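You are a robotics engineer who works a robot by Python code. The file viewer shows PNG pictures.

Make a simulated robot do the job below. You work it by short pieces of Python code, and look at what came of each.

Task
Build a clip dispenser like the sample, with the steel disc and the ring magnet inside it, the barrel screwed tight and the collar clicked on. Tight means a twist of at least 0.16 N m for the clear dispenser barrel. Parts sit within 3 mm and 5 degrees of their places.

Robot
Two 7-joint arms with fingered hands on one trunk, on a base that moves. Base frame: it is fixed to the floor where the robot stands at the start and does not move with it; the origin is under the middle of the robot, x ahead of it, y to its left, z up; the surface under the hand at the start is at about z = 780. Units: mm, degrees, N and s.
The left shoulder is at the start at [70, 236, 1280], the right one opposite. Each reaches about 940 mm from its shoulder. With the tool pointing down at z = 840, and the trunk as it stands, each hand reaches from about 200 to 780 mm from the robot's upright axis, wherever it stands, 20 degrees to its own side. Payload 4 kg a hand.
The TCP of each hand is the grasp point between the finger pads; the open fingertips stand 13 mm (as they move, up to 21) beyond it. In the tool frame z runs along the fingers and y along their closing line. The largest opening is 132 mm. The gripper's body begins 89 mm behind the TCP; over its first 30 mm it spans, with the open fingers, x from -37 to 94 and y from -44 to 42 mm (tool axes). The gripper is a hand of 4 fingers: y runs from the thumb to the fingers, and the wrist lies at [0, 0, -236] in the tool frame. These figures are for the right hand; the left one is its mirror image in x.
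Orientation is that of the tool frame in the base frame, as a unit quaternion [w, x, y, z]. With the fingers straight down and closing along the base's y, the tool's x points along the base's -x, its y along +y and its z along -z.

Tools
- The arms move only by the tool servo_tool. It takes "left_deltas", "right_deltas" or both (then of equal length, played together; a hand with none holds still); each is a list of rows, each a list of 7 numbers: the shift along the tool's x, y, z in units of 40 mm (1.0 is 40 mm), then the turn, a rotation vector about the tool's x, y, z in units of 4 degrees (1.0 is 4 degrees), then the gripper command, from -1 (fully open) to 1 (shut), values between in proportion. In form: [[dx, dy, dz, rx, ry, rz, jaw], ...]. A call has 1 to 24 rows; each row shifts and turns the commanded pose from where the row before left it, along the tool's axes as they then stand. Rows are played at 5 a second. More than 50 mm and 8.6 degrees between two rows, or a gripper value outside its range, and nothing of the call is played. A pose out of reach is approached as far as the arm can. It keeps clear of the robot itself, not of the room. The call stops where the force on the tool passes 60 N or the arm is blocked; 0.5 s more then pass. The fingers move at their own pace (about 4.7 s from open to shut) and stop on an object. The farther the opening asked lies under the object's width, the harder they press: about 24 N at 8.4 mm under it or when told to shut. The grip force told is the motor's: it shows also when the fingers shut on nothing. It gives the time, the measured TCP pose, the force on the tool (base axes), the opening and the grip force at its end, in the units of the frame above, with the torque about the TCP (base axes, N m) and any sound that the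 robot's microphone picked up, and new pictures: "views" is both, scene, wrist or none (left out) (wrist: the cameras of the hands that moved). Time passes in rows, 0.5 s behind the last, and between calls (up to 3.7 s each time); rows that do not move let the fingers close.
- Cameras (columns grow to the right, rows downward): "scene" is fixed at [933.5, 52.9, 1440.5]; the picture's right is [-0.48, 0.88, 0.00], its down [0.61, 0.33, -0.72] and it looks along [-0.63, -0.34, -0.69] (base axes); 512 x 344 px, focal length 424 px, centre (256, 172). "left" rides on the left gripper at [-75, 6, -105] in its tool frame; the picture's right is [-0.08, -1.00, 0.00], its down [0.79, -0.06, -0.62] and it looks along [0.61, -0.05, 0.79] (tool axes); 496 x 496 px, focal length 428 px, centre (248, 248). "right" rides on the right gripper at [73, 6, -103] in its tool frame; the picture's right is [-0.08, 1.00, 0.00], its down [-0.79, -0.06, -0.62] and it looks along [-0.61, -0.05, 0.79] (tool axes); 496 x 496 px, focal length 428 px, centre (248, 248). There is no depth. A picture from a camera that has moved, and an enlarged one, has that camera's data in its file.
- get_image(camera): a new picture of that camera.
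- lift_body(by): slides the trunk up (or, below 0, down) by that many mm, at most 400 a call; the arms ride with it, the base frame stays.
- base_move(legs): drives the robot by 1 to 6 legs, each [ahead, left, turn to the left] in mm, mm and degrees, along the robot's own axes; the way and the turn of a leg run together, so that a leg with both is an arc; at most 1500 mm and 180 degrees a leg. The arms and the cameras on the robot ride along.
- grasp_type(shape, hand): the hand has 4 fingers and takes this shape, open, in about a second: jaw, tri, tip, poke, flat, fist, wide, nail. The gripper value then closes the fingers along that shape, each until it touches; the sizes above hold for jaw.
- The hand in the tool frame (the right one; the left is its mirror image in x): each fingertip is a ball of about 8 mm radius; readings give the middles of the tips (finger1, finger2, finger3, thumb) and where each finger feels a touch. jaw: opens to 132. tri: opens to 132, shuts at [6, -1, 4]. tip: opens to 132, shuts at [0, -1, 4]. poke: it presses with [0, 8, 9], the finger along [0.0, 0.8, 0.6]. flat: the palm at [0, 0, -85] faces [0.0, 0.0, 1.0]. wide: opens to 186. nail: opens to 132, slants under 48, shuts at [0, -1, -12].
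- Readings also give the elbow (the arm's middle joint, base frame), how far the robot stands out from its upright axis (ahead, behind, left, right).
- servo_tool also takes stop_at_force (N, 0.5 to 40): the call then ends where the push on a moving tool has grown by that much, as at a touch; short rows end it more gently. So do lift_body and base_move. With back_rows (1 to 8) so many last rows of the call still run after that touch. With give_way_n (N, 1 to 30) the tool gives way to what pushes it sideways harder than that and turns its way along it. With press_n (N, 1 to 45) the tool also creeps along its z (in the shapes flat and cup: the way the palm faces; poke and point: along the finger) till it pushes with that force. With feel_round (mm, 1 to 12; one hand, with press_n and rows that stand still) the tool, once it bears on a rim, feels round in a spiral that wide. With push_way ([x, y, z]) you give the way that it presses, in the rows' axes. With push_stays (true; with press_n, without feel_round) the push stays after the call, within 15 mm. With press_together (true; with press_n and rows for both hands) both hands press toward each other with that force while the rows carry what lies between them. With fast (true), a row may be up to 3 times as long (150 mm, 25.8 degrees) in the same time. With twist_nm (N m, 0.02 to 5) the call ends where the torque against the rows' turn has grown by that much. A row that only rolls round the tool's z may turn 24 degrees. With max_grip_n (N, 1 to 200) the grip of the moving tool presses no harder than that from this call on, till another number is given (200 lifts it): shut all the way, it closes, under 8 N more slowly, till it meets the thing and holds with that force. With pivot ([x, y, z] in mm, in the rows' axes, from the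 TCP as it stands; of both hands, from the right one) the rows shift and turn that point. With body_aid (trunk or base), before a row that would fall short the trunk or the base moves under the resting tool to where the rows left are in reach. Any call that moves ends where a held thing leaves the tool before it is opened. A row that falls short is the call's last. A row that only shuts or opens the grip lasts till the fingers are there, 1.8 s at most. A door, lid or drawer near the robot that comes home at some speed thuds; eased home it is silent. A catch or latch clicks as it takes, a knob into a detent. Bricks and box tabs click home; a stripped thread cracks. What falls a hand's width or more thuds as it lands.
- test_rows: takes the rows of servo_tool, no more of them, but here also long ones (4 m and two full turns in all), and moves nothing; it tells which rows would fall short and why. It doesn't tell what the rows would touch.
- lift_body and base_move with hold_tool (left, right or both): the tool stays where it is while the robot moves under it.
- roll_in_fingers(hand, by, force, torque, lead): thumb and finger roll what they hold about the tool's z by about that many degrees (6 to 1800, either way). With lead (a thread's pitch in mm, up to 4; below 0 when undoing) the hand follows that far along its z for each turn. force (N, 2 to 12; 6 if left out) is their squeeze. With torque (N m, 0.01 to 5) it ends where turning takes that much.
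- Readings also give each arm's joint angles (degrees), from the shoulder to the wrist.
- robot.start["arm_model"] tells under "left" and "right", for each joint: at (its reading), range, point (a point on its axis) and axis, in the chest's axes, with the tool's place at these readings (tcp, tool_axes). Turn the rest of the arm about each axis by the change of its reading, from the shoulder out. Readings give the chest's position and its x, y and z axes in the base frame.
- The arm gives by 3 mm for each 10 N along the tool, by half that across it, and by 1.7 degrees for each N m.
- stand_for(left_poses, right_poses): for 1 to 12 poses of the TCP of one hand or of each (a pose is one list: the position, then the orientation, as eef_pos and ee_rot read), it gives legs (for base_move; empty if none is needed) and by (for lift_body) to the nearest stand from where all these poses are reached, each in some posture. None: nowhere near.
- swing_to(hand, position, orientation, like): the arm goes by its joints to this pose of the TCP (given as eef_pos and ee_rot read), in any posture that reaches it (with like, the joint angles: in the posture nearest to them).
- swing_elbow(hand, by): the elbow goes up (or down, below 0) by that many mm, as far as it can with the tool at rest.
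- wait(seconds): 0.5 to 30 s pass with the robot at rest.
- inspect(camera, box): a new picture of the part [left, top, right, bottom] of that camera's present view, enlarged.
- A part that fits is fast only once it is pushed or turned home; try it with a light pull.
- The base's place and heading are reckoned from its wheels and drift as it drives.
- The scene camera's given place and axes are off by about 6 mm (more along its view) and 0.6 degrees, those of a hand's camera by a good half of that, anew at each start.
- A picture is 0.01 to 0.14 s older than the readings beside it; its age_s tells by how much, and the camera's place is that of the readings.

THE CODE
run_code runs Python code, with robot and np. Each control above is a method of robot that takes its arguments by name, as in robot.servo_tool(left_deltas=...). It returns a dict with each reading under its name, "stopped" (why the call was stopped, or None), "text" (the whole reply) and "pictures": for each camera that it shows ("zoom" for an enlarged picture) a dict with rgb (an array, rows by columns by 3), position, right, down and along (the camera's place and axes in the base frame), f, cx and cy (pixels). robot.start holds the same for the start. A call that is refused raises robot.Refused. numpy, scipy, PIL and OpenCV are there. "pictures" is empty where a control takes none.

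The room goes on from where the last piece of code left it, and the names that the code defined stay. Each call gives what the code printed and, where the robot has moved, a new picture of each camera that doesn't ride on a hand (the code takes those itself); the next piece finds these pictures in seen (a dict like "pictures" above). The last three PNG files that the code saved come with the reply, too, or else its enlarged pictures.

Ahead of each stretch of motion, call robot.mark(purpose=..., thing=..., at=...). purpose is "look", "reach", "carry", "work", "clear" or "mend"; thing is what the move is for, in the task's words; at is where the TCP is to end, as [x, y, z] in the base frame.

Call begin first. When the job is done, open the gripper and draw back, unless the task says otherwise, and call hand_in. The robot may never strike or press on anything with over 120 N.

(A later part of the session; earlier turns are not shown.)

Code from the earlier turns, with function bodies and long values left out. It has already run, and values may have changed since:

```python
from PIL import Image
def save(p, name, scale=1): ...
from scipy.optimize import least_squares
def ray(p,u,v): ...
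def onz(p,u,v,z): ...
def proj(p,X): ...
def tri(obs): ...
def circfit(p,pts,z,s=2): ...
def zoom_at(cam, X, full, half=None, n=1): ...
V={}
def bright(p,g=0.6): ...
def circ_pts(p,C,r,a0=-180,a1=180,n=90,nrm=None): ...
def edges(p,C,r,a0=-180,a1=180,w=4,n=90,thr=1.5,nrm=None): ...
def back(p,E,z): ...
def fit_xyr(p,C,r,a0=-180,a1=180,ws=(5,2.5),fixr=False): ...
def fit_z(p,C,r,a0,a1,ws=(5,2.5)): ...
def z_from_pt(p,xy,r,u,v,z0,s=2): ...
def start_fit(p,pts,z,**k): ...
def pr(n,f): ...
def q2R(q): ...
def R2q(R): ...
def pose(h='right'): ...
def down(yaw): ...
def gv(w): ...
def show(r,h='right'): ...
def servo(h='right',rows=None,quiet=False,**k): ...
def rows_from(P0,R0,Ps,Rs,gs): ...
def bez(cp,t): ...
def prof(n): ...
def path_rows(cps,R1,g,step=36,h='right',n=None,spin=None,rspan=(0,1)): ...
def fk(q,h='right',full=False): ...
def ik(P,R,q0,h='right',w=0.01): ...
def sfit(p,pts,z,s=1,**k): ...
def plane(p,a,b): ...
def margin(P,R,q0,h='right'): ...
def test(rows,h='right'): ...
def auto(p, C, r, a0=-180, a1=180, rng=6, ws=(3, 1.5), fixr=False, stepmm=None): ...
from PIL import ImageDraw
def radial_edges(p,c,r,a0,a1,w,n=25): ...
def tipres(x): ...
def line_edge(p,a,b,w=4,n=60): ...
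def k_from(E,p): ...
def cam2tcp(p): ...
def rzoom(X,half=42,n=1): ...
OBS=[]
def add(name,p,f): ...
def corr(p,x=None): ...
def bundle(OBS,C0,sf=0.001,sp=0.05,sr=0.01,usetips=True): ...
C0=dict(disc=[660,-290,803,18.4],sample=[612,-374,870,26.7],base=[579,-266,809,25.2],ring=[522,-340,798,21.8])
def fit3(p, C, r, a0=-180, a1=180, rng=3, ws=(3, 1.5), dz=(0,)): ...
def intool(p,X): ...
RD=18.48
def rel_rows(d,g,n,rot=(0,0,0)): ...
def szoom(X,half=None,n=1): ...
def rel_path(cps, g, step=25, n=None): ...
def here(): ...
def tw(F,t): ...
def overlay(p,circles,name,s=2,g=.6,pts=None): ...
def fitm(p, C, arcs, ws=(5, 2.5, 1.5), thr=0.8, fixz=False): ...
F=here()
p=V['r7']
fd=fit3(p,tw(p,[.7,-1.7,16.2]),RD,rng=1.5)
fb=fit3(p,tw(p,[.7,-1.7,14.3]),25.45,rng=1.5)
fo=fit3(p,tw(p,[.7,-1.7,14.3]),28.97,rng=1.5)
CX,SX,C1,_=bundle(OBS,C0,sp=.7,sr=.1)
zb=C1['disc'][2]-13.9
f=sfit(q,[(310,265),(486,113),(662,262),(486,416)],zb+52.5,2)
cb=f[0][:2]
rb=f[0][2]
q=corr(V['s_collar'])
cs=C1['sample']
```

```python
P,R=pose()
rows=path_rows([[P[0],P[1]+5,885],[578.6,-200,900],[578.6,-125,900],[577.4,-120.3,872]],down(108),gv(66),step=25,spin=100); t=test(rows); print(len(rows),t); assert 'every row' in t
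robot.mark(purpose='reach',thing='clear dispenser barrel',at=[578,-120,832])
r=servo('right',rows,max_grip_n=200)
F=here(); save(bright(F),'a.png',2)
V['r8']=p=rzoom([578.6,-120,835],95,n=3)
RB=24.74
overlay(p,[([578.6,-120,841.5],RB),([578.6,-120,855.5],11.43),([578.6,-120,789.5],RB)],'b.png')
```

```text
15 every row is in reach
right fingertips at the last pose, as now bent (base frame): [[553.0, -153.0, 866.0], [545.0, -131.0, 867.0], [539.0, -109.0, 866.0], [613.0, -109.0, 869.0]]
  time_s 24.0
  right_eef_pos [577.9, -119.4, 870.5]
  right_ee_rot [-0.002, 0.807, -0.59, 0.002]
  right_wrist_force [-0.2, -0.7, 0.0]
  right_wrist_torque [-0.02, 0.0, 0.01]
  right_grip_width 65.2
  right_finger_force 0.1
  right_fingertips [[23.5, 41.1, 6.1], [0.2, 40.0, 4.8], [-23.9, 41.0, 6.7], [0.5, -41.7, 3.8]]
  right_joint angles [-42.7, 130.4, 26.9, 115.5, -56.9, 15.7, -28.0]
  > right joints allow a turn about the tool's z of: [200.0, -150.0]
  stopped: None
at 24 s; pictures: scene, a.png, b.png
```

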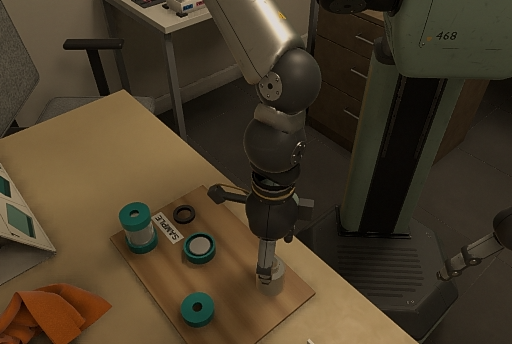

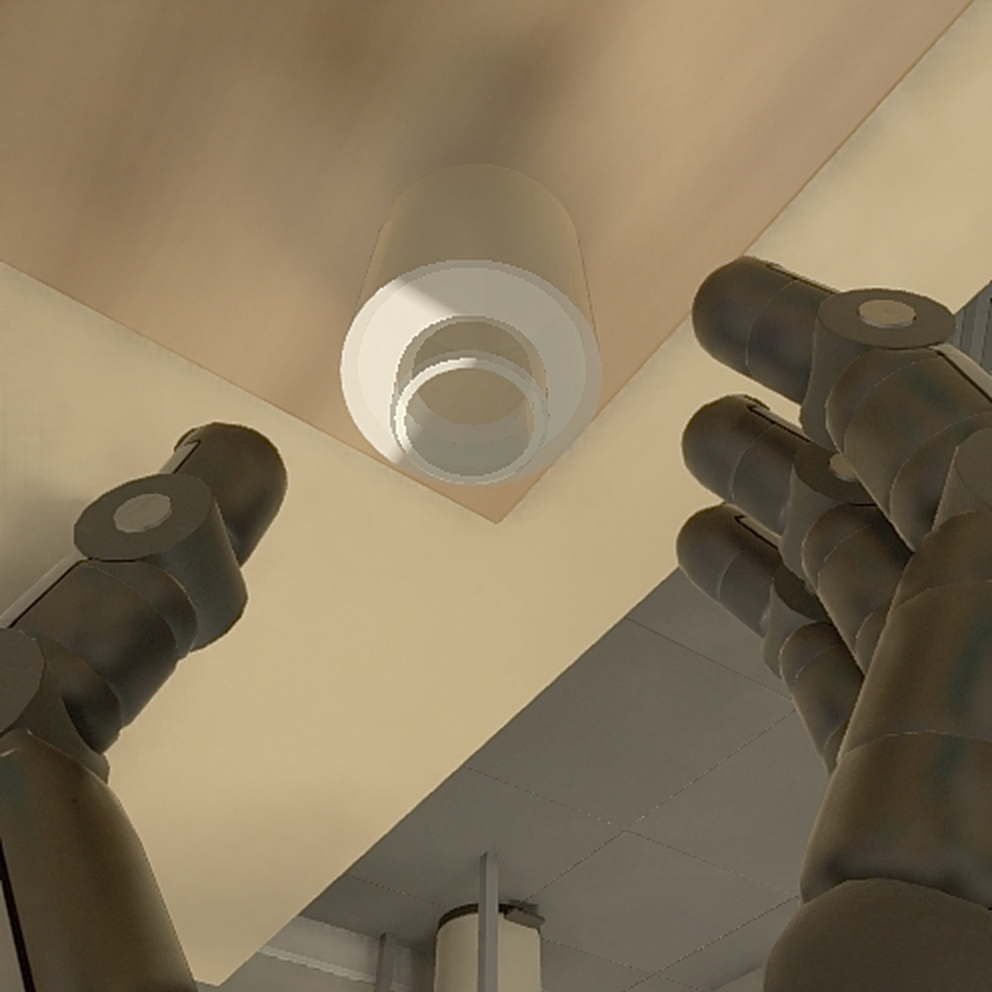

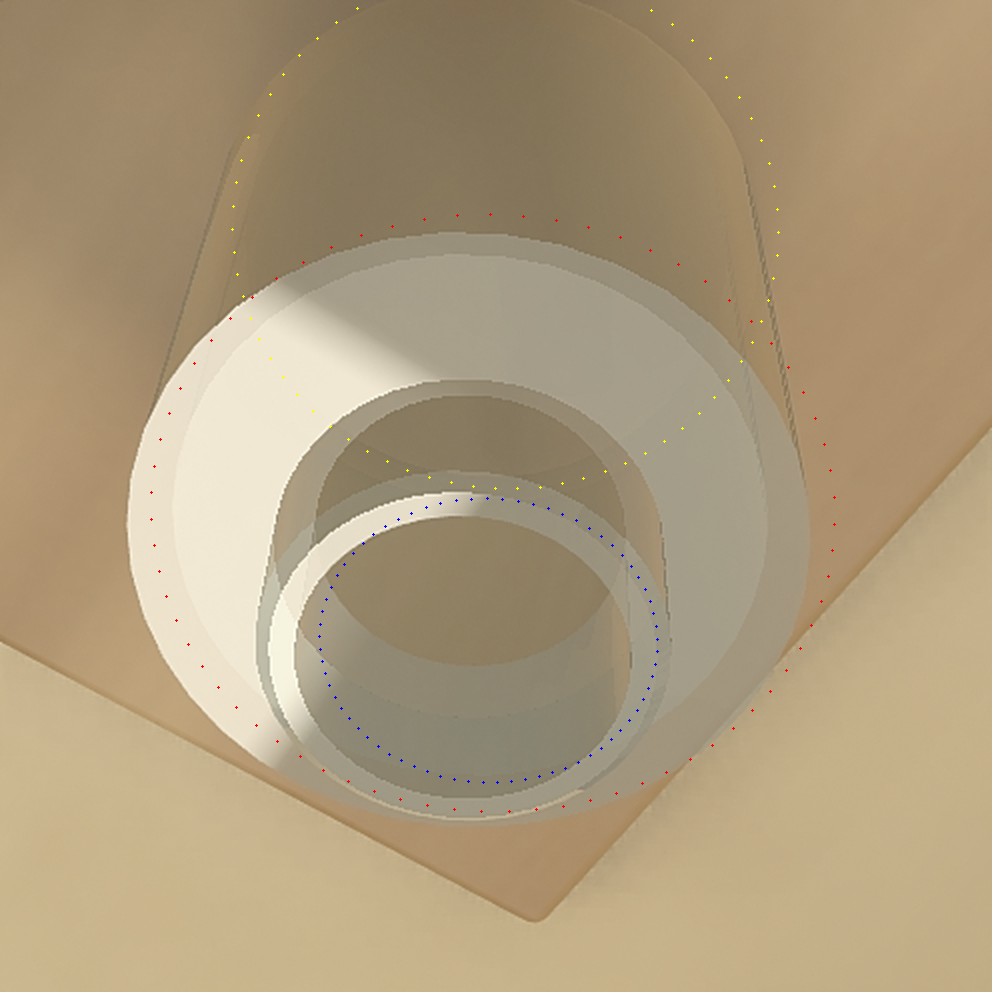

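```python
p=V['r8']
f=fit3(p,[579.8,-118,841.5],RB,rng=2);pr('barrel',f);bt=intool(p,f[0]);print(bt); OBS.append(('barrel',p,f[1]))
f2=fit3(p,f[0]+[0,0,14],11.43,rng=.6);pr('neck',f2)
q=corr(p); pr('neck top out',fit_xyr(q,f2[0],13.2,ws=(3,1.5))); pr('neck foot',fit_xyr(q,f[0],14.2,-80,80,ws=(3,1.5)))
OBS.append(('barrel',V['s_barrel'],sfit(V['s_barrel'],[(310,265),(486,113),(662,262),(486,416)],845,2)[1])); C0['barrel']=[579,-119,841.5,RB]
d=bt-[0.7,-1.6,-9.5]; assert np.linalg.norm(d[:2])<5
rows=rel_rows(d,gv(60),5); t=test(rows); print(d,t); assert 'every row' in t
r=servo('right',rows,quiet=True)
r=servo('right',[[0,0,0,0,0,0,1]]*8)
F=here(); save(bright(F),'a.png',2)
V['r9']=p=rzoom(tw(F,[.7,-1.6,0]),125,n=3)
overlay(p,[(tw(p,[.7,-1.6,-9.5]),RB),(tw(p,[.7,-1.6,-23.5]),11.43),(tw(p,[.7,-1.6,42.5]),RB)],'b.png')
```

```text
barrel [ 580.07  -118.621  842.156] 0.022 86
[-0.72  -3.494 30.93 ]
neck [ 580.064 -118.661  856.119] 0.017 90
neck top out [ 580.072 -118.681   13.154] 0.019 82
neck foot [ 580.069 -118.646   14.151] 0.016 90
[-1.42  -1.894 40.43 ] every row is in reach
right fingertips at the last pose, as now bent (base frame): [[547.0, -153.0, 825.0], [541.0, -131.0, 826.0], [533.0, -109.0, 825.0], [619.0, -106.0, 828.0]]
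  time_s 28.7
  right_eef_pos [579.3, -118.4, 831.0]
  right_ee_rot [-0.001, 0.808, -0.589, 0.001]
  right_wrist_force [-0.4, -0.1, -0.3]
  right_wrist_torque [-0.01, 0.03, 0.02]
  right_grip_width 36.4
  right_finger_force 16.4
  right_fingertips [[23.0, 20.2, 5.3], [0.4, 29.4, 5.1], [-23.5, 17.3, 4.9], [0.4, -30.7, 2.9]]
  right_joint angles [-48.9, 131.5, 26.5, 113.8, -52.6, 12.0, -27.6]
  > left_mean force: [0.17, -0.12, 0.07]
  > right_mean force: [0.25, -0.09, 0.01]
  > right_touch: [[20.0, 15.6, 5.0], [0.5, 23.3, 5.3], [-17.9, 14.0, 5.4], [1.5, -25.1, 3.1]]
  > right joints allow a turn about the tool's z of: [200.0, -150.0]
  stopped: None
at 29 s; pictures: scene, a.png, b.png
```

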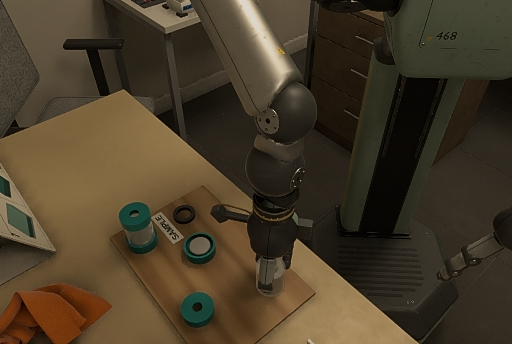

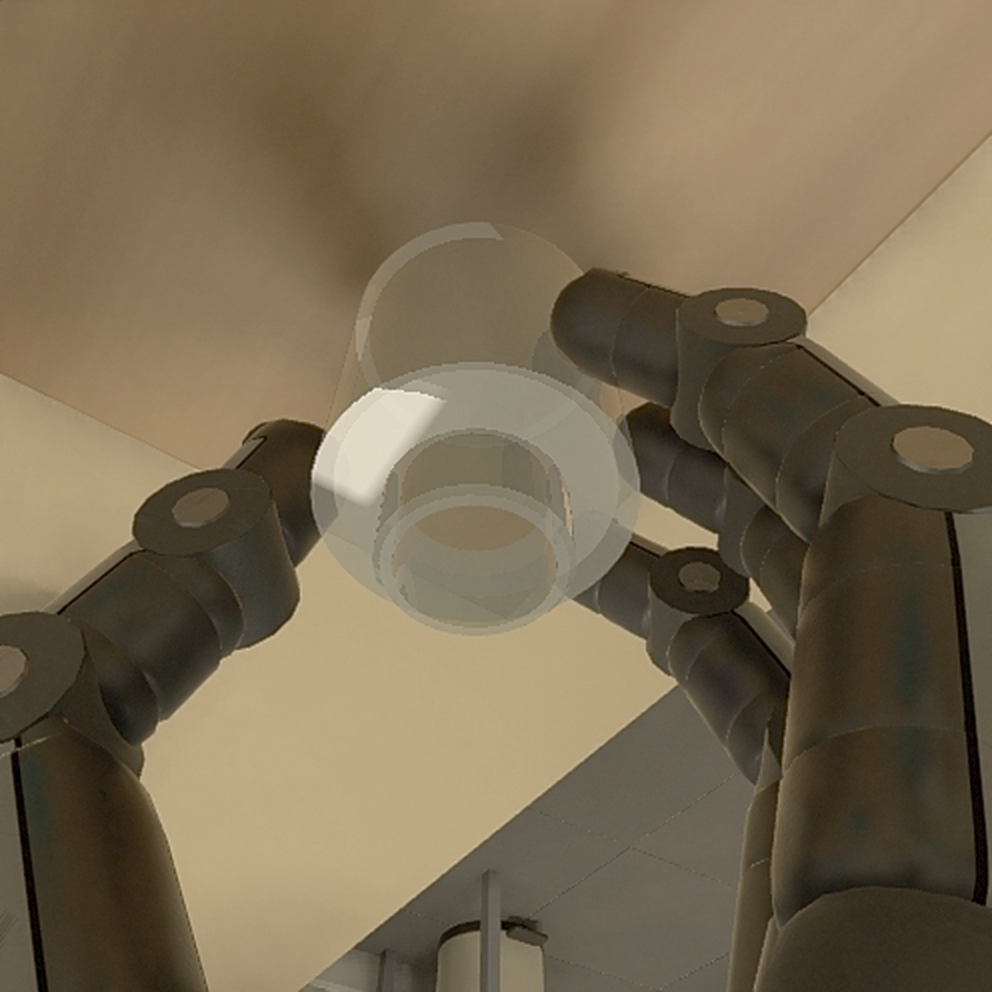

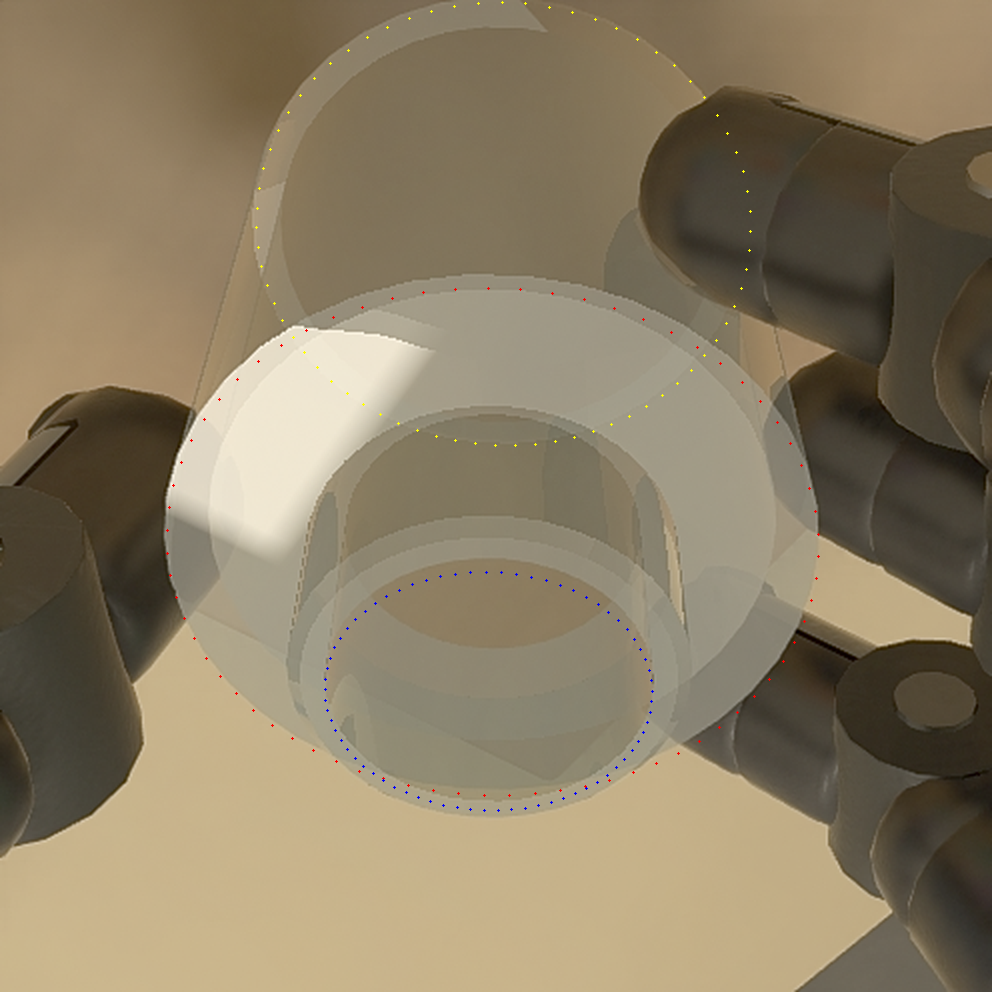

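```python
def circ3(q,c,n,dz,r,E):
    D=np.array(q['along'])+((E[:,0]-q['cx'])/q['f'])[:,None]*q['right']+((E[:,1]-q['cy'])/q['f'])[:,None]*q['down']
    o=q['position']; C=c+dz*n; X=o+D*(((C-o)@n)/(D@n))[:,None]; return np.linalg.norm(X-C,axis=1)-r
def fit5(p,C,arcs,ws=(9,4,2),thr=.7,n0=(0,0)):
    q=corr(p); x=np.r_[C,n0]
    N=lambda x: np.array([x[3],x[4],1])/np.linalg.norm([x[3],x[4],1])
    for w in ws:
        Es=[edges(q,x[:3]+dz*N(x),r,a0,a1,w,n=max(6,int(abs(a1-a0)/4)),thr=thr,nrm=N(x)) for dz,r,a0,a1 in arcs]
        s=least_squares(lambda x:np.concatenate([circ3(q,x[:3],N(x),a[0],a[1],E) for E,a in zip(Es,arcs)]),x,loss='cauchy',f_scale=.1,x_scale=[1,1,1,.02,.02]);x=s.x
    return x[:3],np.vstack(Es),round(float(np.median(np.abs(s.fun))),3),[len(E) for E in Es],N(x)
p=V['r9']; f=fit3(p,tw(p,[1.5,-1.6,-9]),RB,-110,110,rng=1.5);print(intool(p,f[0]))
BARC=[(0,RB,-125,125),(14,11.43,-180,180),(-51.8,RB,-40,70)]
f=fit5(p,f[0],BARC,ws=(4,2));print(intool(p,f[0]),f[2],f[3],'tilt',np.degrees(f[4][:2]))
P,R=pose(); R1=down(210); T=np.array([580.7,-265.2,857])-R1.apply([0.7,-1.6,0])
rows=path_rows([[P[0],P[1],880],[T[0],T[1]+20,885],T],R1,1,step=25,spin=102); t=test(rows); print(len(rows),t); assert 'every row' in t
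robot.mark(purpose='carry',thing='clear dispenser barrel',at=[float(T[0]),float(T[1]),848])
r=servo('right',rows)
F=here(); save(bright(F),'a.png',2)
V['r10']=p=rzoom(tw(F,[.7,-1.6,8]),135,n=3)
f=fit3(p,tw(p,[1.5,-1.6,-9]),RB,-110,110,rng=2);print(intool(p,f[0]))
f=fit5(p,f[0],BARC,ws=(4,2));print('barrel',intool(p,f[0]),f[2],f[3],'tilt',np.degrees(f[4][:2]),'bottom',intool(p,f[0]-51.8*f[4]))
fo=fit3(p,[580.7,-265.2,809.2],28.97,-70,100,rng=3.);pr('base',fo);print(intool(p,fo[0]))
overlay(p,[(f[0],RB),(f[0]-51.8*f[4],RB),(fo[0],28.97),(fo[0],25.45)],'b.png')
```

```text
[ 1.627 -1.577 -9.346]
[ 1.542 -1.576 -9.341] 0.023 [62, 89, 19] tilt [-0.447 -0.632]
15 every row is in reach
right fingertips at the last pose, as now bent (base frame): [[611.0, -273.0, 852.0], [595.0, -292.0, 852.0], [569.0, -293.0, 852.0], [565.0, -240.0, 854.0]]
  time_s 32.0
  right_eef_pos [581.7, -267.5, 857.2]
  right_ee_rot [0.003, 0.966, 0.258, 0.001]
  right_wrist_force [-0.8, -0.1, -0.1]
  right_wrist_torque [0.01, 0.02, -0.03]
  right_grip_width 36.1
  right_finger_force 24.3
  right_fingertips [[23.0, 20.2, 5.3], [0.4, 29.4, 5.1], [-23.5, 17.3, 4.9], [0.4, -30.7, 2.9]]
  right_joint angles [-22.0, 124.7, -6.2, 114.2, -48.7, 16.8, -148.8]
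  > right_touch: [[20.3, 15.1, 5.0], [-0.4, 23.1, 5.2], [-17.8, 14.1, 5.0], [0.6, -25.4, 3.0]]
  > right joints allow a turn about the tool's z of: [330.0, -30.0]
  stopped: None
[ 1.689 -1.508 -9.573]
barrel [ 1.558 -1.52  -9.512] 0.033 [61, 90, 27] tilt [0.616 0.213] bottom [ 1.145 -1.868 42.285]
base [ 578.721 -265.038  805.885] 0.069 38
[-0.208 -1.176 52.319]
at 32 s; pictures: scene, a.png, b.png
```

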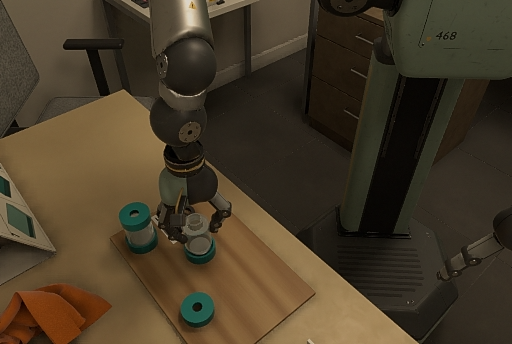

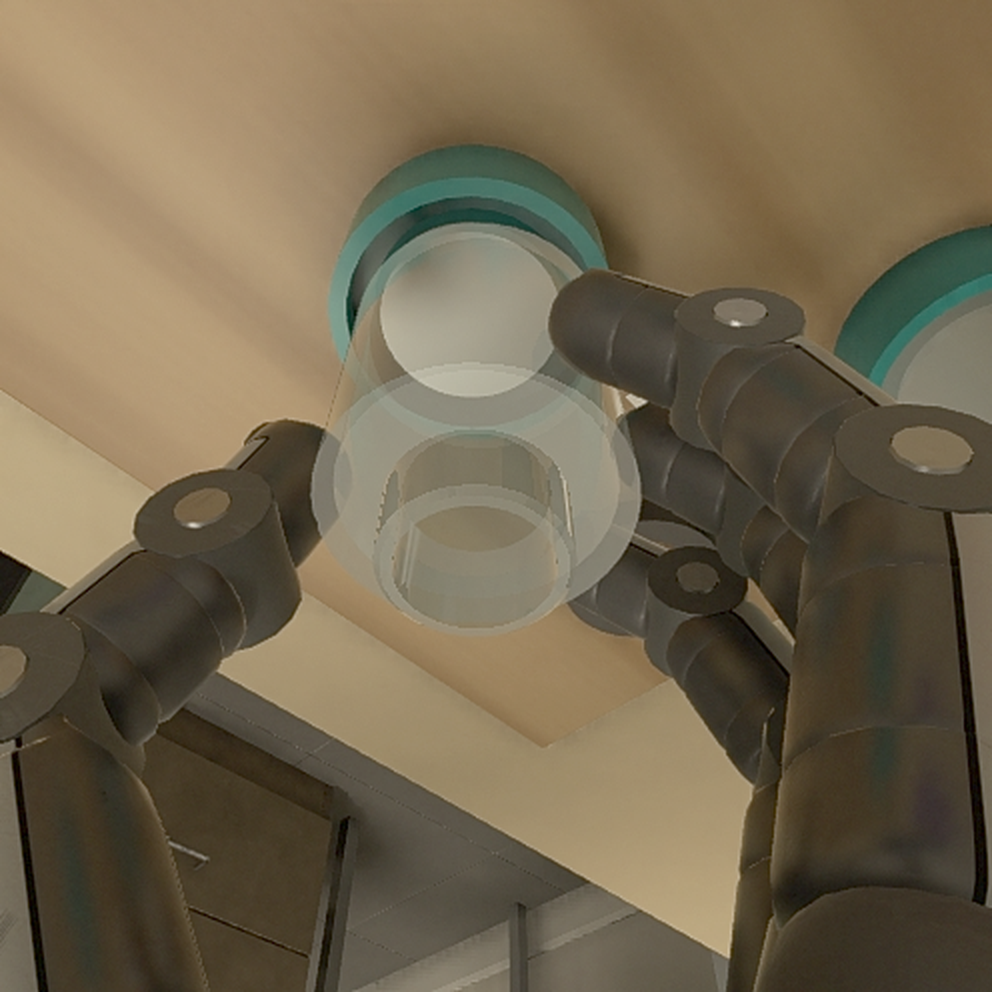

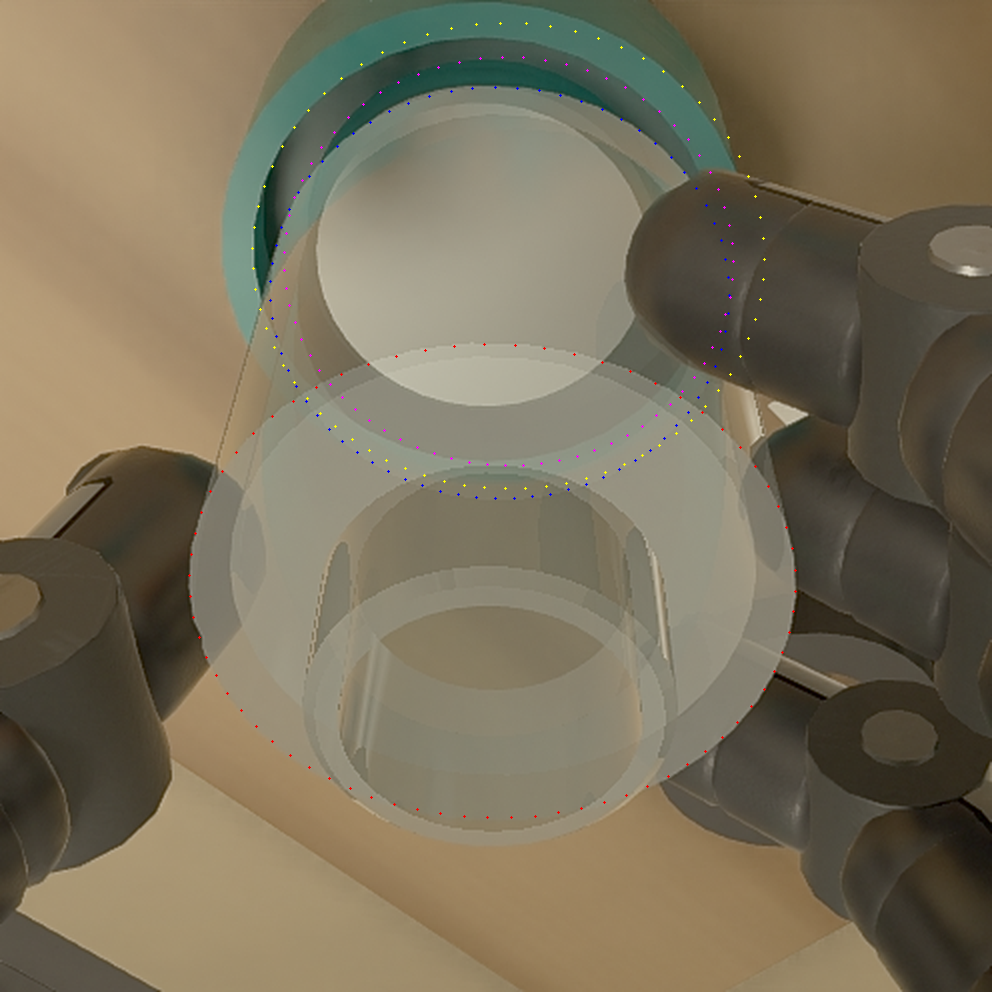

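```python
V['r10b']=p=rzoom(tw(F,[1.5,-4,50]),85,n=2)
fo=fit3(p,tw(p,[1.5,-4,49]),28.97,-65,100,rng=2.);pr('base',fo);print(intool(p,fo[0]))
fi=fitm(p,fo[0],[(0,28.97,-65,105),(0,25.45,-60,95),(-19.9,28.97,-60,60)],ws=(3,1.5));pr('base',fi);print(intool(p,fi[0]))
overlay(p,[(fi[0],28.97),(fi[0],25.45),(fi[0]-[0,0,19.9],28.97)],'a.png')
OBS.append(('base',p,fi[4][1]))
o=bundle(OBS,C0,sp=.7,sr=.1,usetips=False); print(np.array(list(o[3].values())))
o=bundle(OBS,C0,sp=.7,sr=.1); print(np.array(list(o[3].values())))
save(bright(szoom([582,-264,820])),'b.png',2)
print(p['R'].apply([0,0,1]))
```

```text
base [ 580.664 -261.293  809.808] 0.024 89
[ 3.332 -3.433 48.374]
base [ 580.662 -261.298  809.78 ] 0.024 98
[ 3.328 -3.43  48.402]
cost 240.7 
hand [ 8.673  3.409 -0.536  0.18  -0.184 -0.257  0.   ] +- [0.361 0.404 4.799 0.042 0.043 0.143 0.001] 
scene [ 2.82   1.77  -2.7   -0.175 -0.176  0.527 -0.   ] tipr 8.2
{'disc': array([ 660.844, -288.074,  796.485,   18.454]), 'sample': array([ 615.162, -372.417,  864.846,   26.912]), 'base': array([ 581.075, -263.618,  802.518,   25.423]), 'ring': array([ 525.094, -340.783,  791.556,   21.931]), 'barrel': array([ 578.776, -118.275,  834.606,   24.735])}
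[[-0.538  0.462 -0.996  0.061 -0.092 -0.069]
 [-0.156 -0.847  0.359  0.004 -0.047  0.024]
 [-0.646  0.329  0.226 -0.076  0.016 -0.101]
 [ 0.124  0.514 -0.342 -0.111 -0.093  0.075]
 [ 0.535  0.113 -0.057  0.128  0.147  0.04 ]
 [-0.209 -0.512  0.493  0.011  0.077  0.014]
 [ 1.208 -0.364 -0.175  0.026 -0.022  0.012]
 [-0.201  0.352  0.484 -0.031  0.004 -0.011]]
cost 264.0 
hand [ 9.022  2.129 -7.067  0.2   -0.184 -0.237  0.   ] +- [0.269 0.258 0.459 0.042 0.043 0.117 0.001] 
scene [ 3.519  1.34   4.411 -0.18  -0.176  0.503 -0.   ] tipr 8.340913291988178
{'disc': array([ 660.945, -289.01 ,  802.561,   18.486]), 'sample': array([ 615.144, -373.477,  871.031,   26.957]), 'base': array([ 581.053, -264.48 ,  808.599,   25.466]), 'ring': array([ 524.939, -341.759,  797.611,   21.969]), 'barrel': array([ 579.46 , -118.58 ,  841.817,   24.731])}
[[-0.34   0.612 -1.179  0.037 -0.092 -0.076]
 [-0.206 -0.399  0.597 -0.017 -0.046  0.011]
 [-0.774  0.696  0.249 -0.098  0.01  -0.097]
 [-0.004  0.931 -0.325 -0.133 -0.099  0.078]
 [ 0.361  0.501  0.209  0.108  0.148  0.041]
 [-0.082  0.167 -0.147 -0.013  0.069 -0.006]
 [ 1.032 -0.003  0.018  0.005 -0.023  0.002]
 [-0.776  2.167  0.633 -0.127 -0.027 -0.064]]
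[-0.    -0.006 -1.   ]
at 32 s; pictures: a.png, b.png
```

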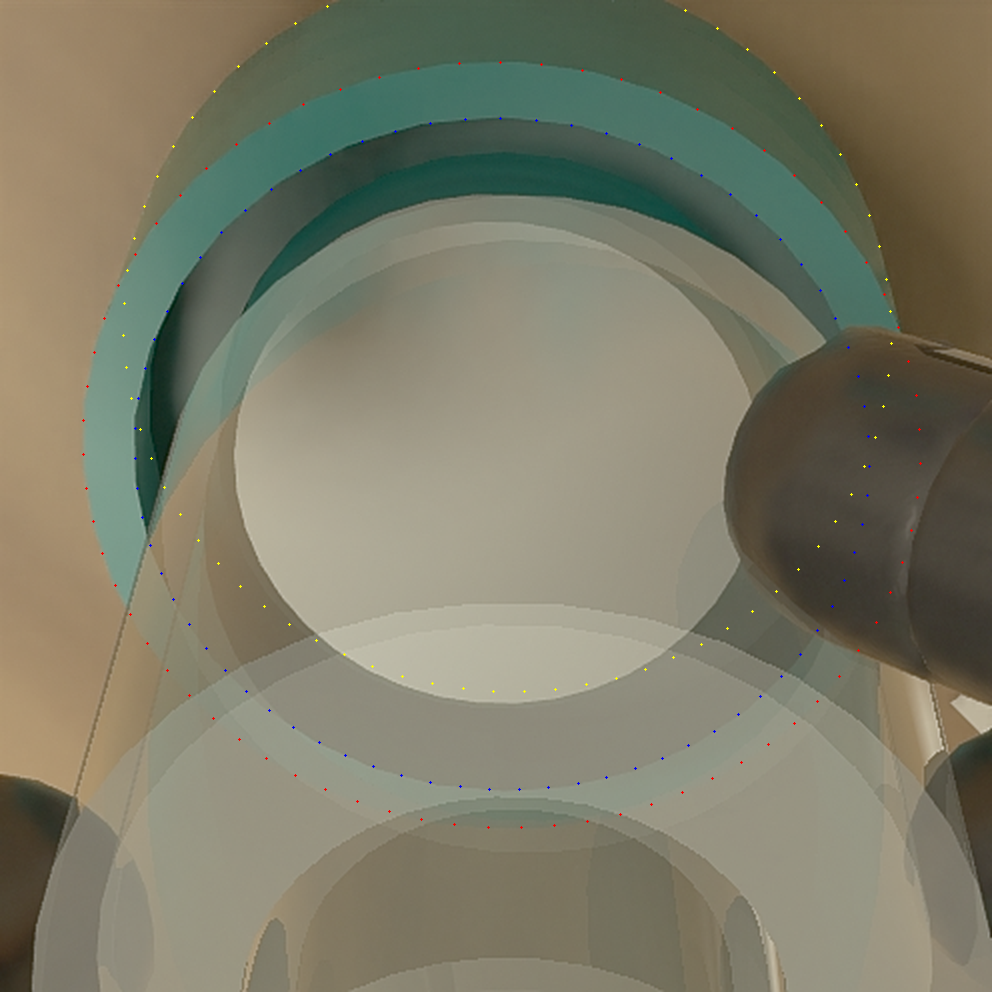

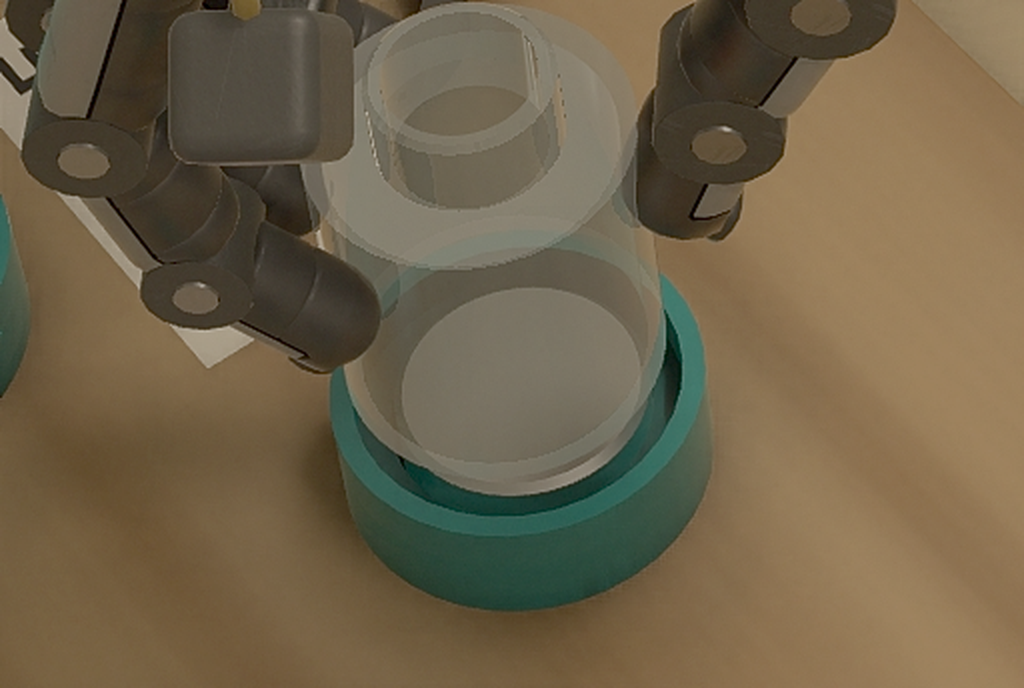

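```python
R=V['r10']['R']
rot=R.inv().apply([0.3,-0.15,0]); 
d=np.array([3.33,-3.43,48.4])-np.array([1.145,-1.87,42.3])-np.cross(np.radians(rot),[1,-1.8,42.3]); print(d,rot)
rows=[[d[0]*.6/40,d[1]*.6/40,1.5/40,*(rot*.6/4),1],[d[0]*.4/40,d[1]*.4/40,1.8/40,*(rot*.4/4),1]]+[[0,0,1.2/40,0,0,0,1]]*9
r=servo('right',rows,stop_at_force=3)
def meas_bb(bz=42.,guess=(1.5,-1.6,-9.5),name='b.png'):
    F=here()
    p=rzoom(tw(F,[.7,-1.6,10]),145,n=2)
    f=fit3(p,tw(p,guess),RB,-110,110,rng=2)
    f=fit5(p,f[0],BARC[:2],ws=(4,2)); 
    pb=rzoom(tw(F,[1.5,-2,bz+2]),90,n=2)
    fo=fit3(pb,[*tw(pb,[1.2,-1.8,bz])[:2],809.5],28.97,-65,100,rng=2.)
    fi=fitm(pb,fo[0],[(0,28.97,-55,90),(-19.9,28.97,-60,60)],ws=(3,1.5))
    print('barrel',intool(p,f[0]),f[2],'tilt',np.degrees(f[4][:2]),'| base',intool(pb,fi[0]),fi[0],fi[2],'| shoulder-rim',f[0]-fi[0])
    overlay(p,[(f[0],RB),(f[0]+14*f[4],11.43),(fi[0],28.97),(fi[0]-[0,0,19.9],28.97)],name)
    return f[0],fi[0],p
_=meas_bb(40)
save(bright(szoom([582,-264,820])),'a.png',2)
```

```text
[ 1.978 -1.423  6.111] [0.185 0.28  0.001]
  time_s 34.5
  right_eef_pos [581.4, -265.1, 848.7]
  right_ee_rot [-0.002, 0.966, 0.258, 0.004]
  right_wrist_force [-0.1, -0.4, 0.0]
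  right_wrist_torque [-0.04, -0.05, -0.01]
  right_grip_width 36.1
  right_finger_force 24.0
  right_fingertips [[23.0, 20.2, 5.3], [0.4, 29.4, 5.1], [-23.5, 17.3, 4.9], [0.4, -30.7, 2.9]]
  right_joint angles [-23.5, 124.0, -5.7, 113.9, -47.7, 15.7, -148.6]
  > right_touch: [[20.2, 15.5, 4.6], [-0.5, 23.0, 4.8], [-18.4, 14.0, 4.4], [0.4, -25.6, 3.1]]
  > right joints allow a turn about the tool's z of: [330.0, -30.0]
  > stopped in row 10 (right hand): the force on the tool changed by as much as was asked; the commanded pose now lies on the row's line, as far along as the tool got
  stopped: stopped in row 10 (right hand): the force on the tool changed by as much as was asked; the commanded pose now lies on the row's line, as far along as the tool got
barrel [ 1.475 -1.633 -9.556] 0.03 tilt [ 0.129 -0.009] | base [ 0.918 -1.722 39.411] [ 582.264 -261.367  808.437] 0.023 | shoulder-rim [ 0.267  0.033 48.969]
at 34 s; pictures: scene, b.png, a.png
```

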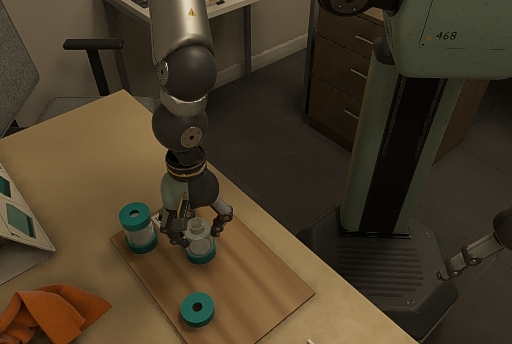

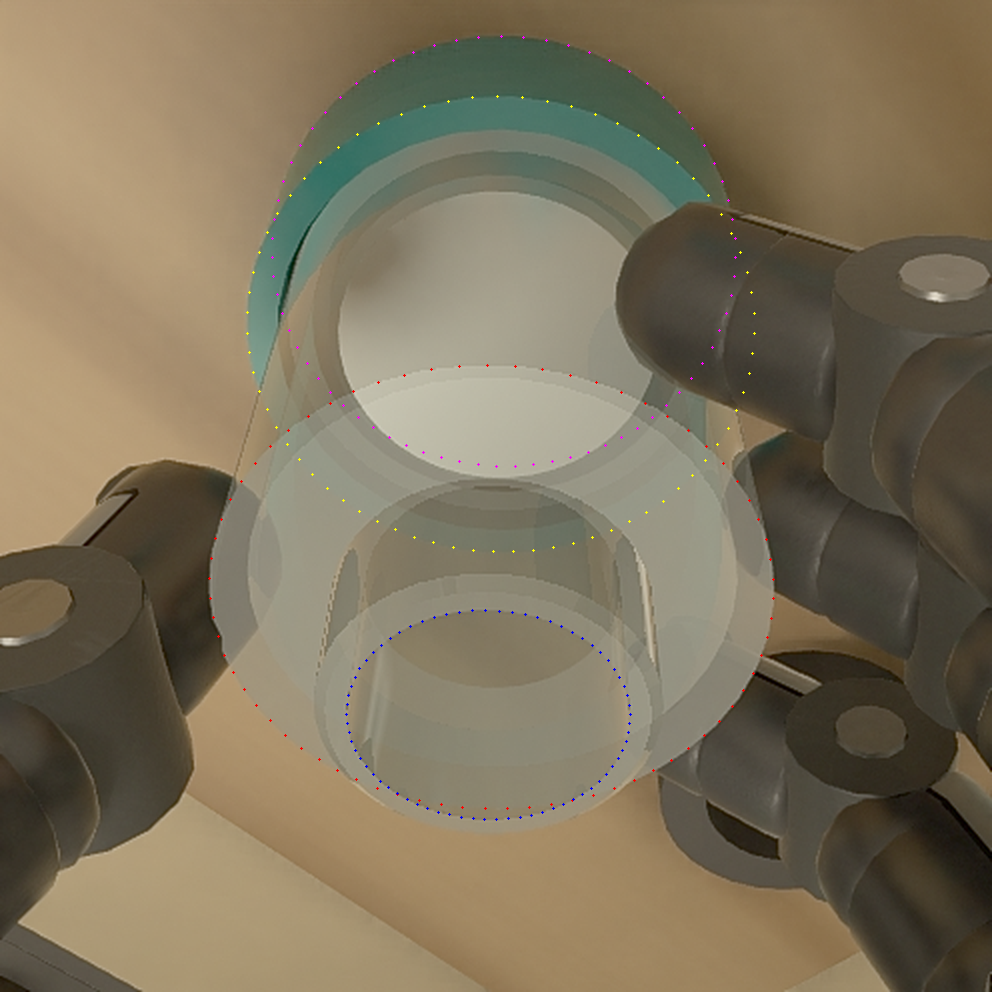

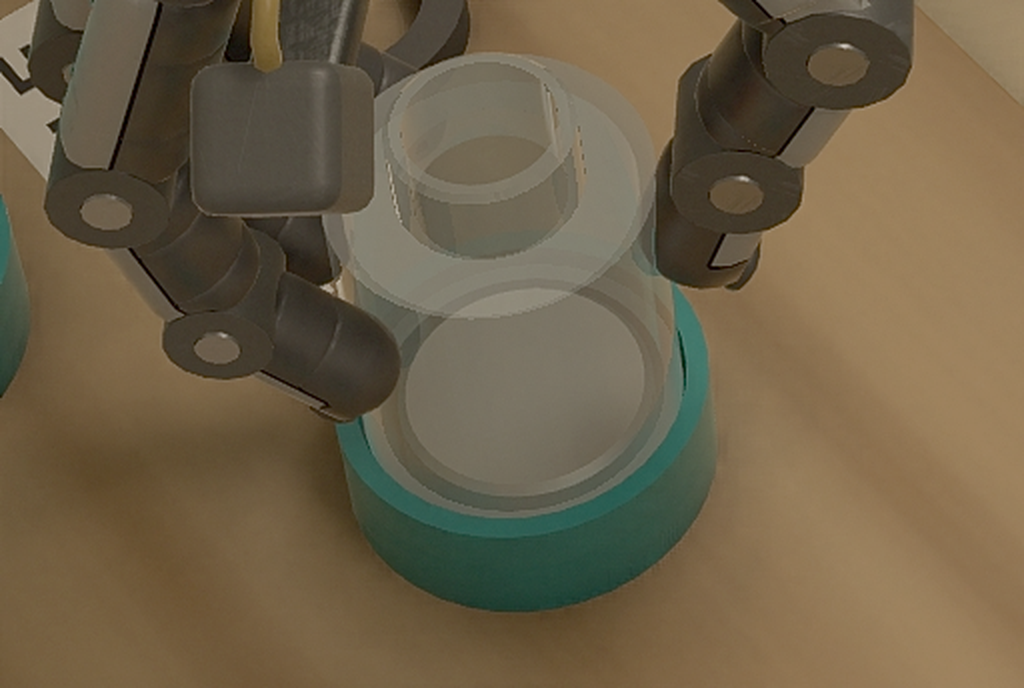

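```python
robot.mark(purpose='work',thing='clear dispenser barrel',at=[581,-265,845])
def roll_rows(degs,g=1): return [[0,0,0,0,0,a/4,g] for a in degs]
rows=roll_rows([0,0,0,6,12]+[18]*16+[10,4]); t=test(rows); print(t); assert 'every row' in t
r=servo('right',rows,press_n=12,twist_nm=0.2)
_=meas_bb(37)
save(bright(szoom([582,-264,820])),'a.png',2)
```

```text
every row is in reach
right fingertips at the last pose, as now bent (base frame): [[608.0, -250.0, 843.0], [609.0, -275.0, 843.0], [590.0, -292.0, 843.0], [552.0, -254.0, 845.0]]
  time_s 39.5
  right_eef_pos [582.2, -264.4, 843.9]
  right_ee_rot [0.0, 0.818, 0.575, 0.005]
  right_wrist_force [0.3, -1.7, 12.0]
  right_wrist_torque [0.0, 0.0, 0.03]
  right_grip_width 36.5
  right_finger_force 23.6
  right_fingertips [[22.3, 19.1, 5.1], [0.4, 29.4, 5.1], [-23.5, 17.3, 4.9], [0.4, -30.7, 2.9]]
  right_joint angles [-32.8, 103.4, 21.4, 110.5, -74.0, 6.0, 162.9]
  > right_touch: [[20.5, 14.6, 5.5], [-0.3, 23.1, 4.9], [-18.2, 13.6, 4.6], [0.5, -24.9, 3.4]]
  > right joints allow a turn about the tool's z of: [10.0, -350.0]
  stopped: None
barrel [  1.471  -1.601 -10.418] 0.029 tilt [-0.017  0.109] | base [ 0.725 -1.815 36.069] [ 580.564 -262.827  808.967] 0.029 | shoulder-rim [ 0.049  0.35  46.493]
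at 39 s; pictures: scene, b.png, a.png
```

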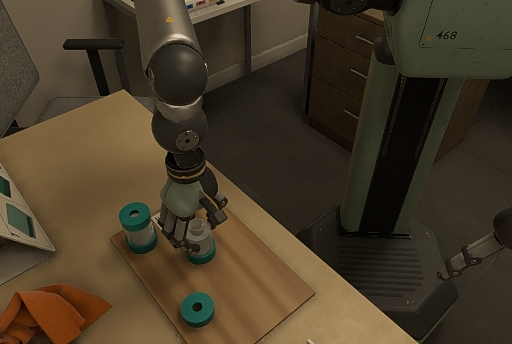

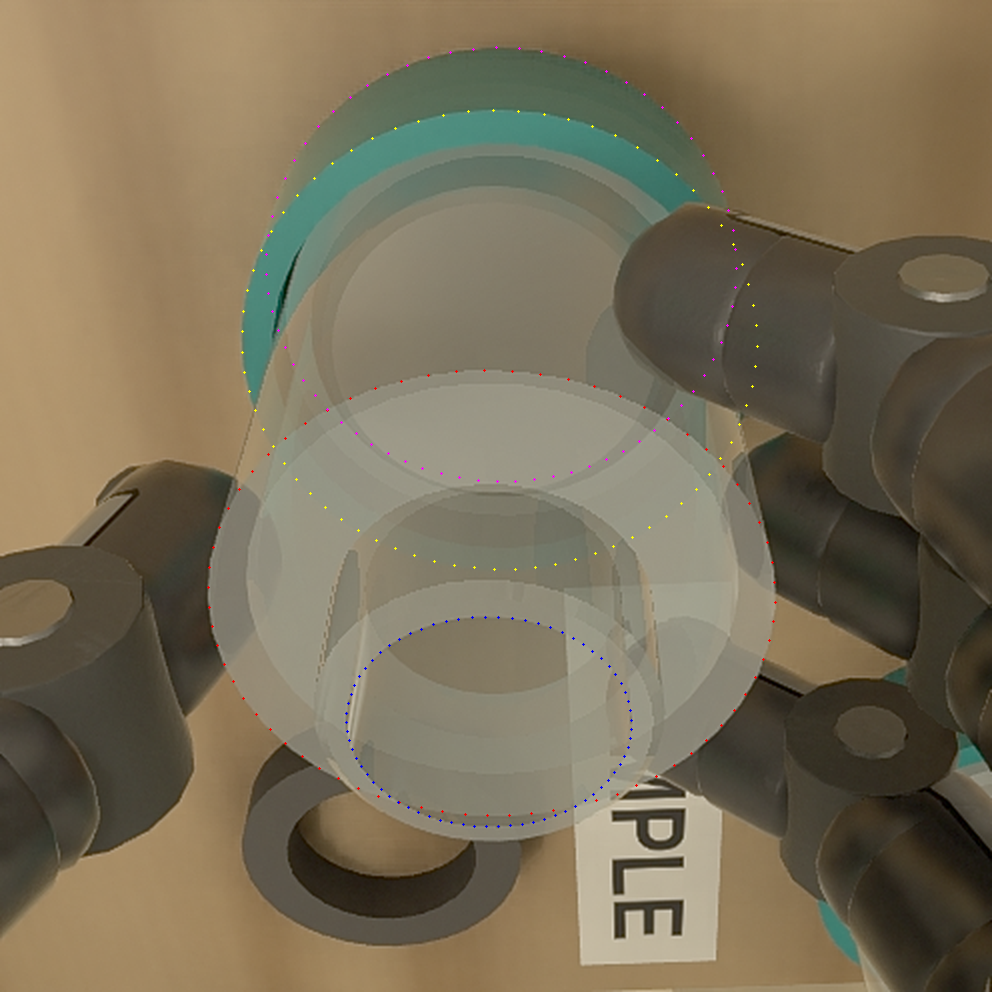

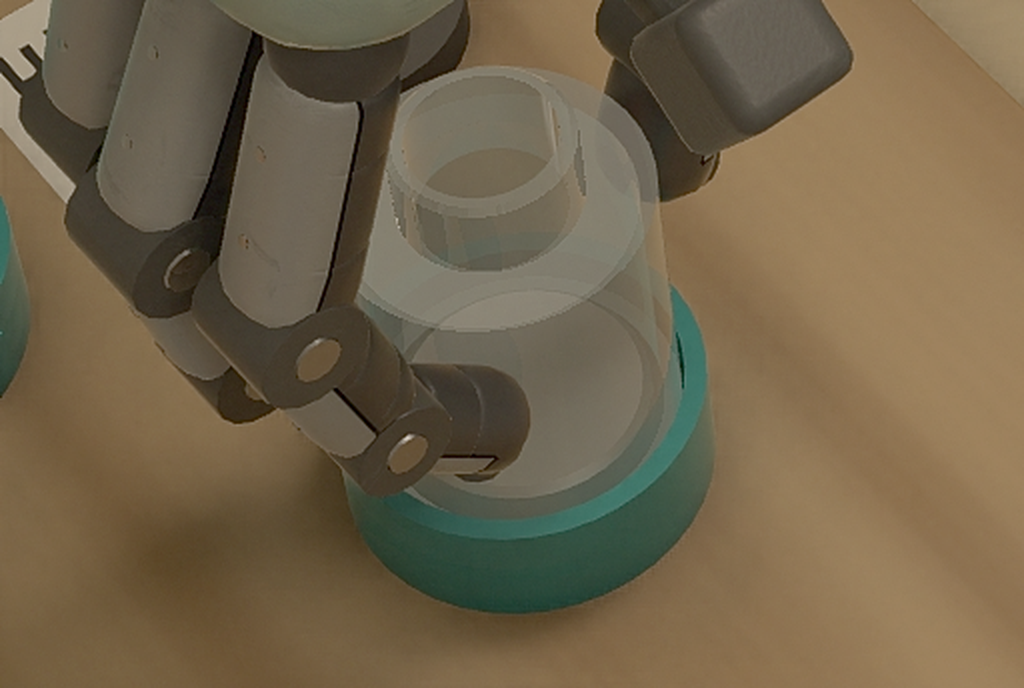

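```python
g=gv(58)
r=servo('right',[[0,0,-3.4/40,0,0,0,1],[0,0,0,0,0,0,g]],quiet=True); print(r['right_grip_width'],r['right_wrist_force'],r['stopped'])
assert r['right_grip_width']>54
rows=roll_rows([-8,-16]+[-23.5]*12+[-16,-8],g); t=test(rows); print(t); assert 'every row' in t
r=servo('right',rows)
_=meas_bb(37)
```

```text
59.4 [0.7, 0.2, 0.0] None
every row is in reach
right fingertips at the last pose, as now bent (base frame): [[623.0, -279.0, 838.0], [606.0, -294.0, 838.0], [588.0, -308.0, 838.0], [556.0, -234.0, 840.0]]
  time_s 44.7
  right_eef_pos [582.0, -265.3, 843.9]
  right_ee_rot [-0.003, 0.939, 0.343, 0.0]
  right_wrist_force [-0.3, 0.0, -0.7]
  right_wrist_torque [0.01, 0.02, -0.01]
  right_grip_width 58.9
  right_finger_force 0.0
  right_fingertips [[22.9, 36.4, 4.8], [0.2, 38.0, 4.8], [-22.3, 37.3, 4.5], [0.2, -39.4, 3.6]]
  right_joint angles [-27.1, 134.8, -13.3, 114.5, -32.4, 19.1, -153.7]
  > right joints allow a turn about the tool's z of: [340.0, -20.0]
  stopped: None
barrel [  1.429  -1.261 -11.898] 0.029 tilt [0.048 0.04 ] | base [ 1.274 -1.06  34.322] [ 582.487 -261.62   808.703] 0.026 | shoulder-rim [ 0.107  0.108 46.22 ]
at 45 s; pictures: scene, b.png
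```

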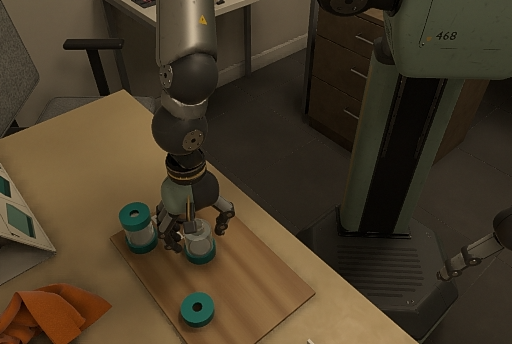

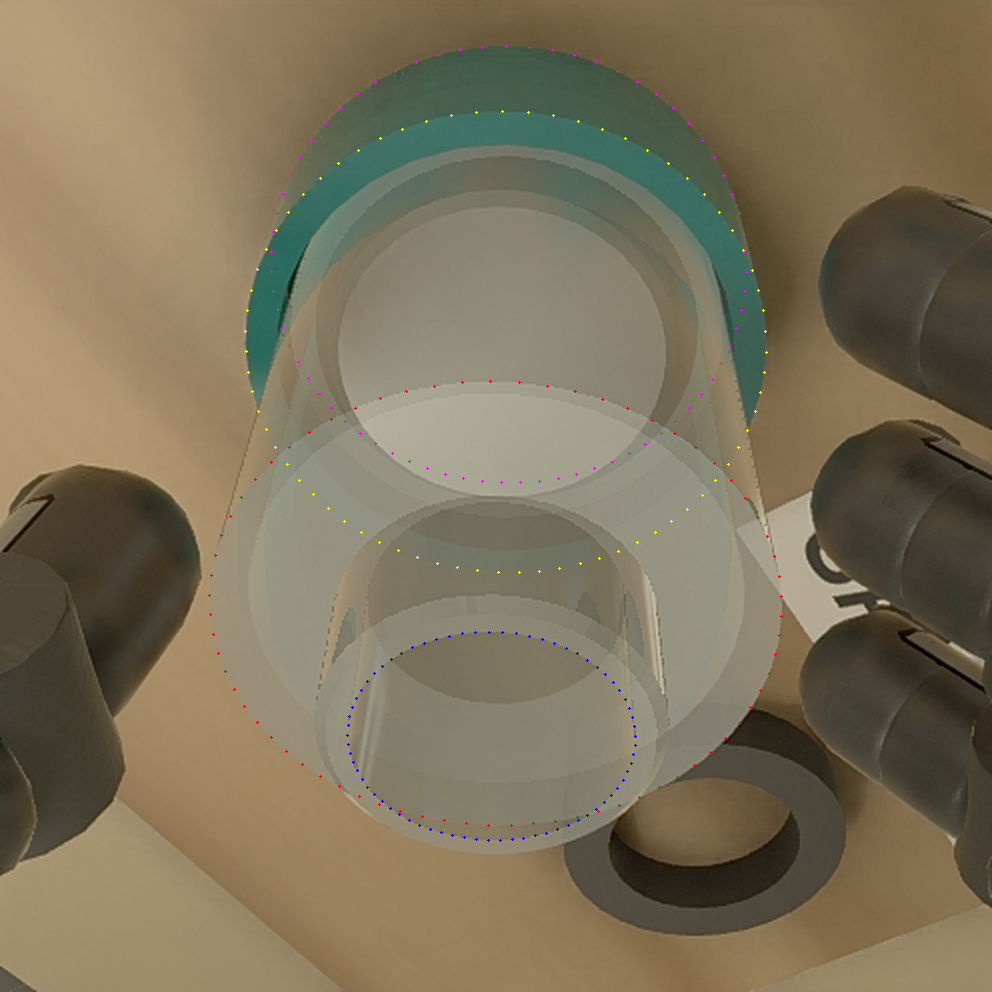

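```python
r=servo('right',[[0,0,0,0,0,0,1]],quiet=True); print(r['right_grip_width'],r['right_finger_force'],r['right_wrist_force'],r['right_wrist_torque'],r['stopped'])
def yaw():
    R=pose()[1]; v=R.apply([-1,0,0]); return round(float(np.degrees(np.arctan2(v[1],v[0]))),1)
print(yaw())
rows=roll_rows([0,0,0,8]+[18]*10+[14]*9+[8]); t=test(rows); assert 'every row' in t
r=servo('right',rows,press_n=15,twist_nm=0.12); print(yaw())
_=meas_bb(32,(1.5,-1.6,-12.5))
```

```text
37.3 16.7 [0.2, 0.0, 0.0] [-0.01, -0.04, 0.0] None
-140.1
  time_s 50.9
  right_eef_pos [583.3, -263.9, 838.9]
  right_ee_rot [0.003, -0.067, 0.998, 0.001]
  right_wrist_force [-0.7, -2.3, 4.2]
  right_wrist_torque [-0.04, 0.02, -0.09]
  right_grip_width 36.8
  right_finger_force 23.7
  right_fingertips [[23.2, 19.4, 5.5], [0.0, 29.0, 4.5], [-22.8, 16.9, 4.2], [0.0, -32.1, 3.3]]
  right_joint angles [-27.7, 110.7, 9.3, 111.4, -64.7, 9.6, 48.2]
  > right_touch: [[20.1, 15.4, 5.7], [-0.2, 25.0, 5.4], [-18.2, 13.4, 3.5], [1.2, -24.0, 3.0]]
  > right joints allow a turn about the tool's z of: [120.0, -230.0]
  > stopped in row 18 (right hand): the torque grew by the amount asked; the commanded pose is now the measured one
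  stopped: stopped in row 18 (right hand): the torque grew by the amount asked; the commanded pose is now the measured one
7.7
barrel [  1.417  -1.24  -12.812] 0.023 tilt [-0.     0.094] | base [ 1.544 -1.379 31.551] [ 582.417 -264.775  809.035] 0.024 | shoulder-rim [-0.128  0.114 44.363]
at 51 s; pictures: scene, b.png
```

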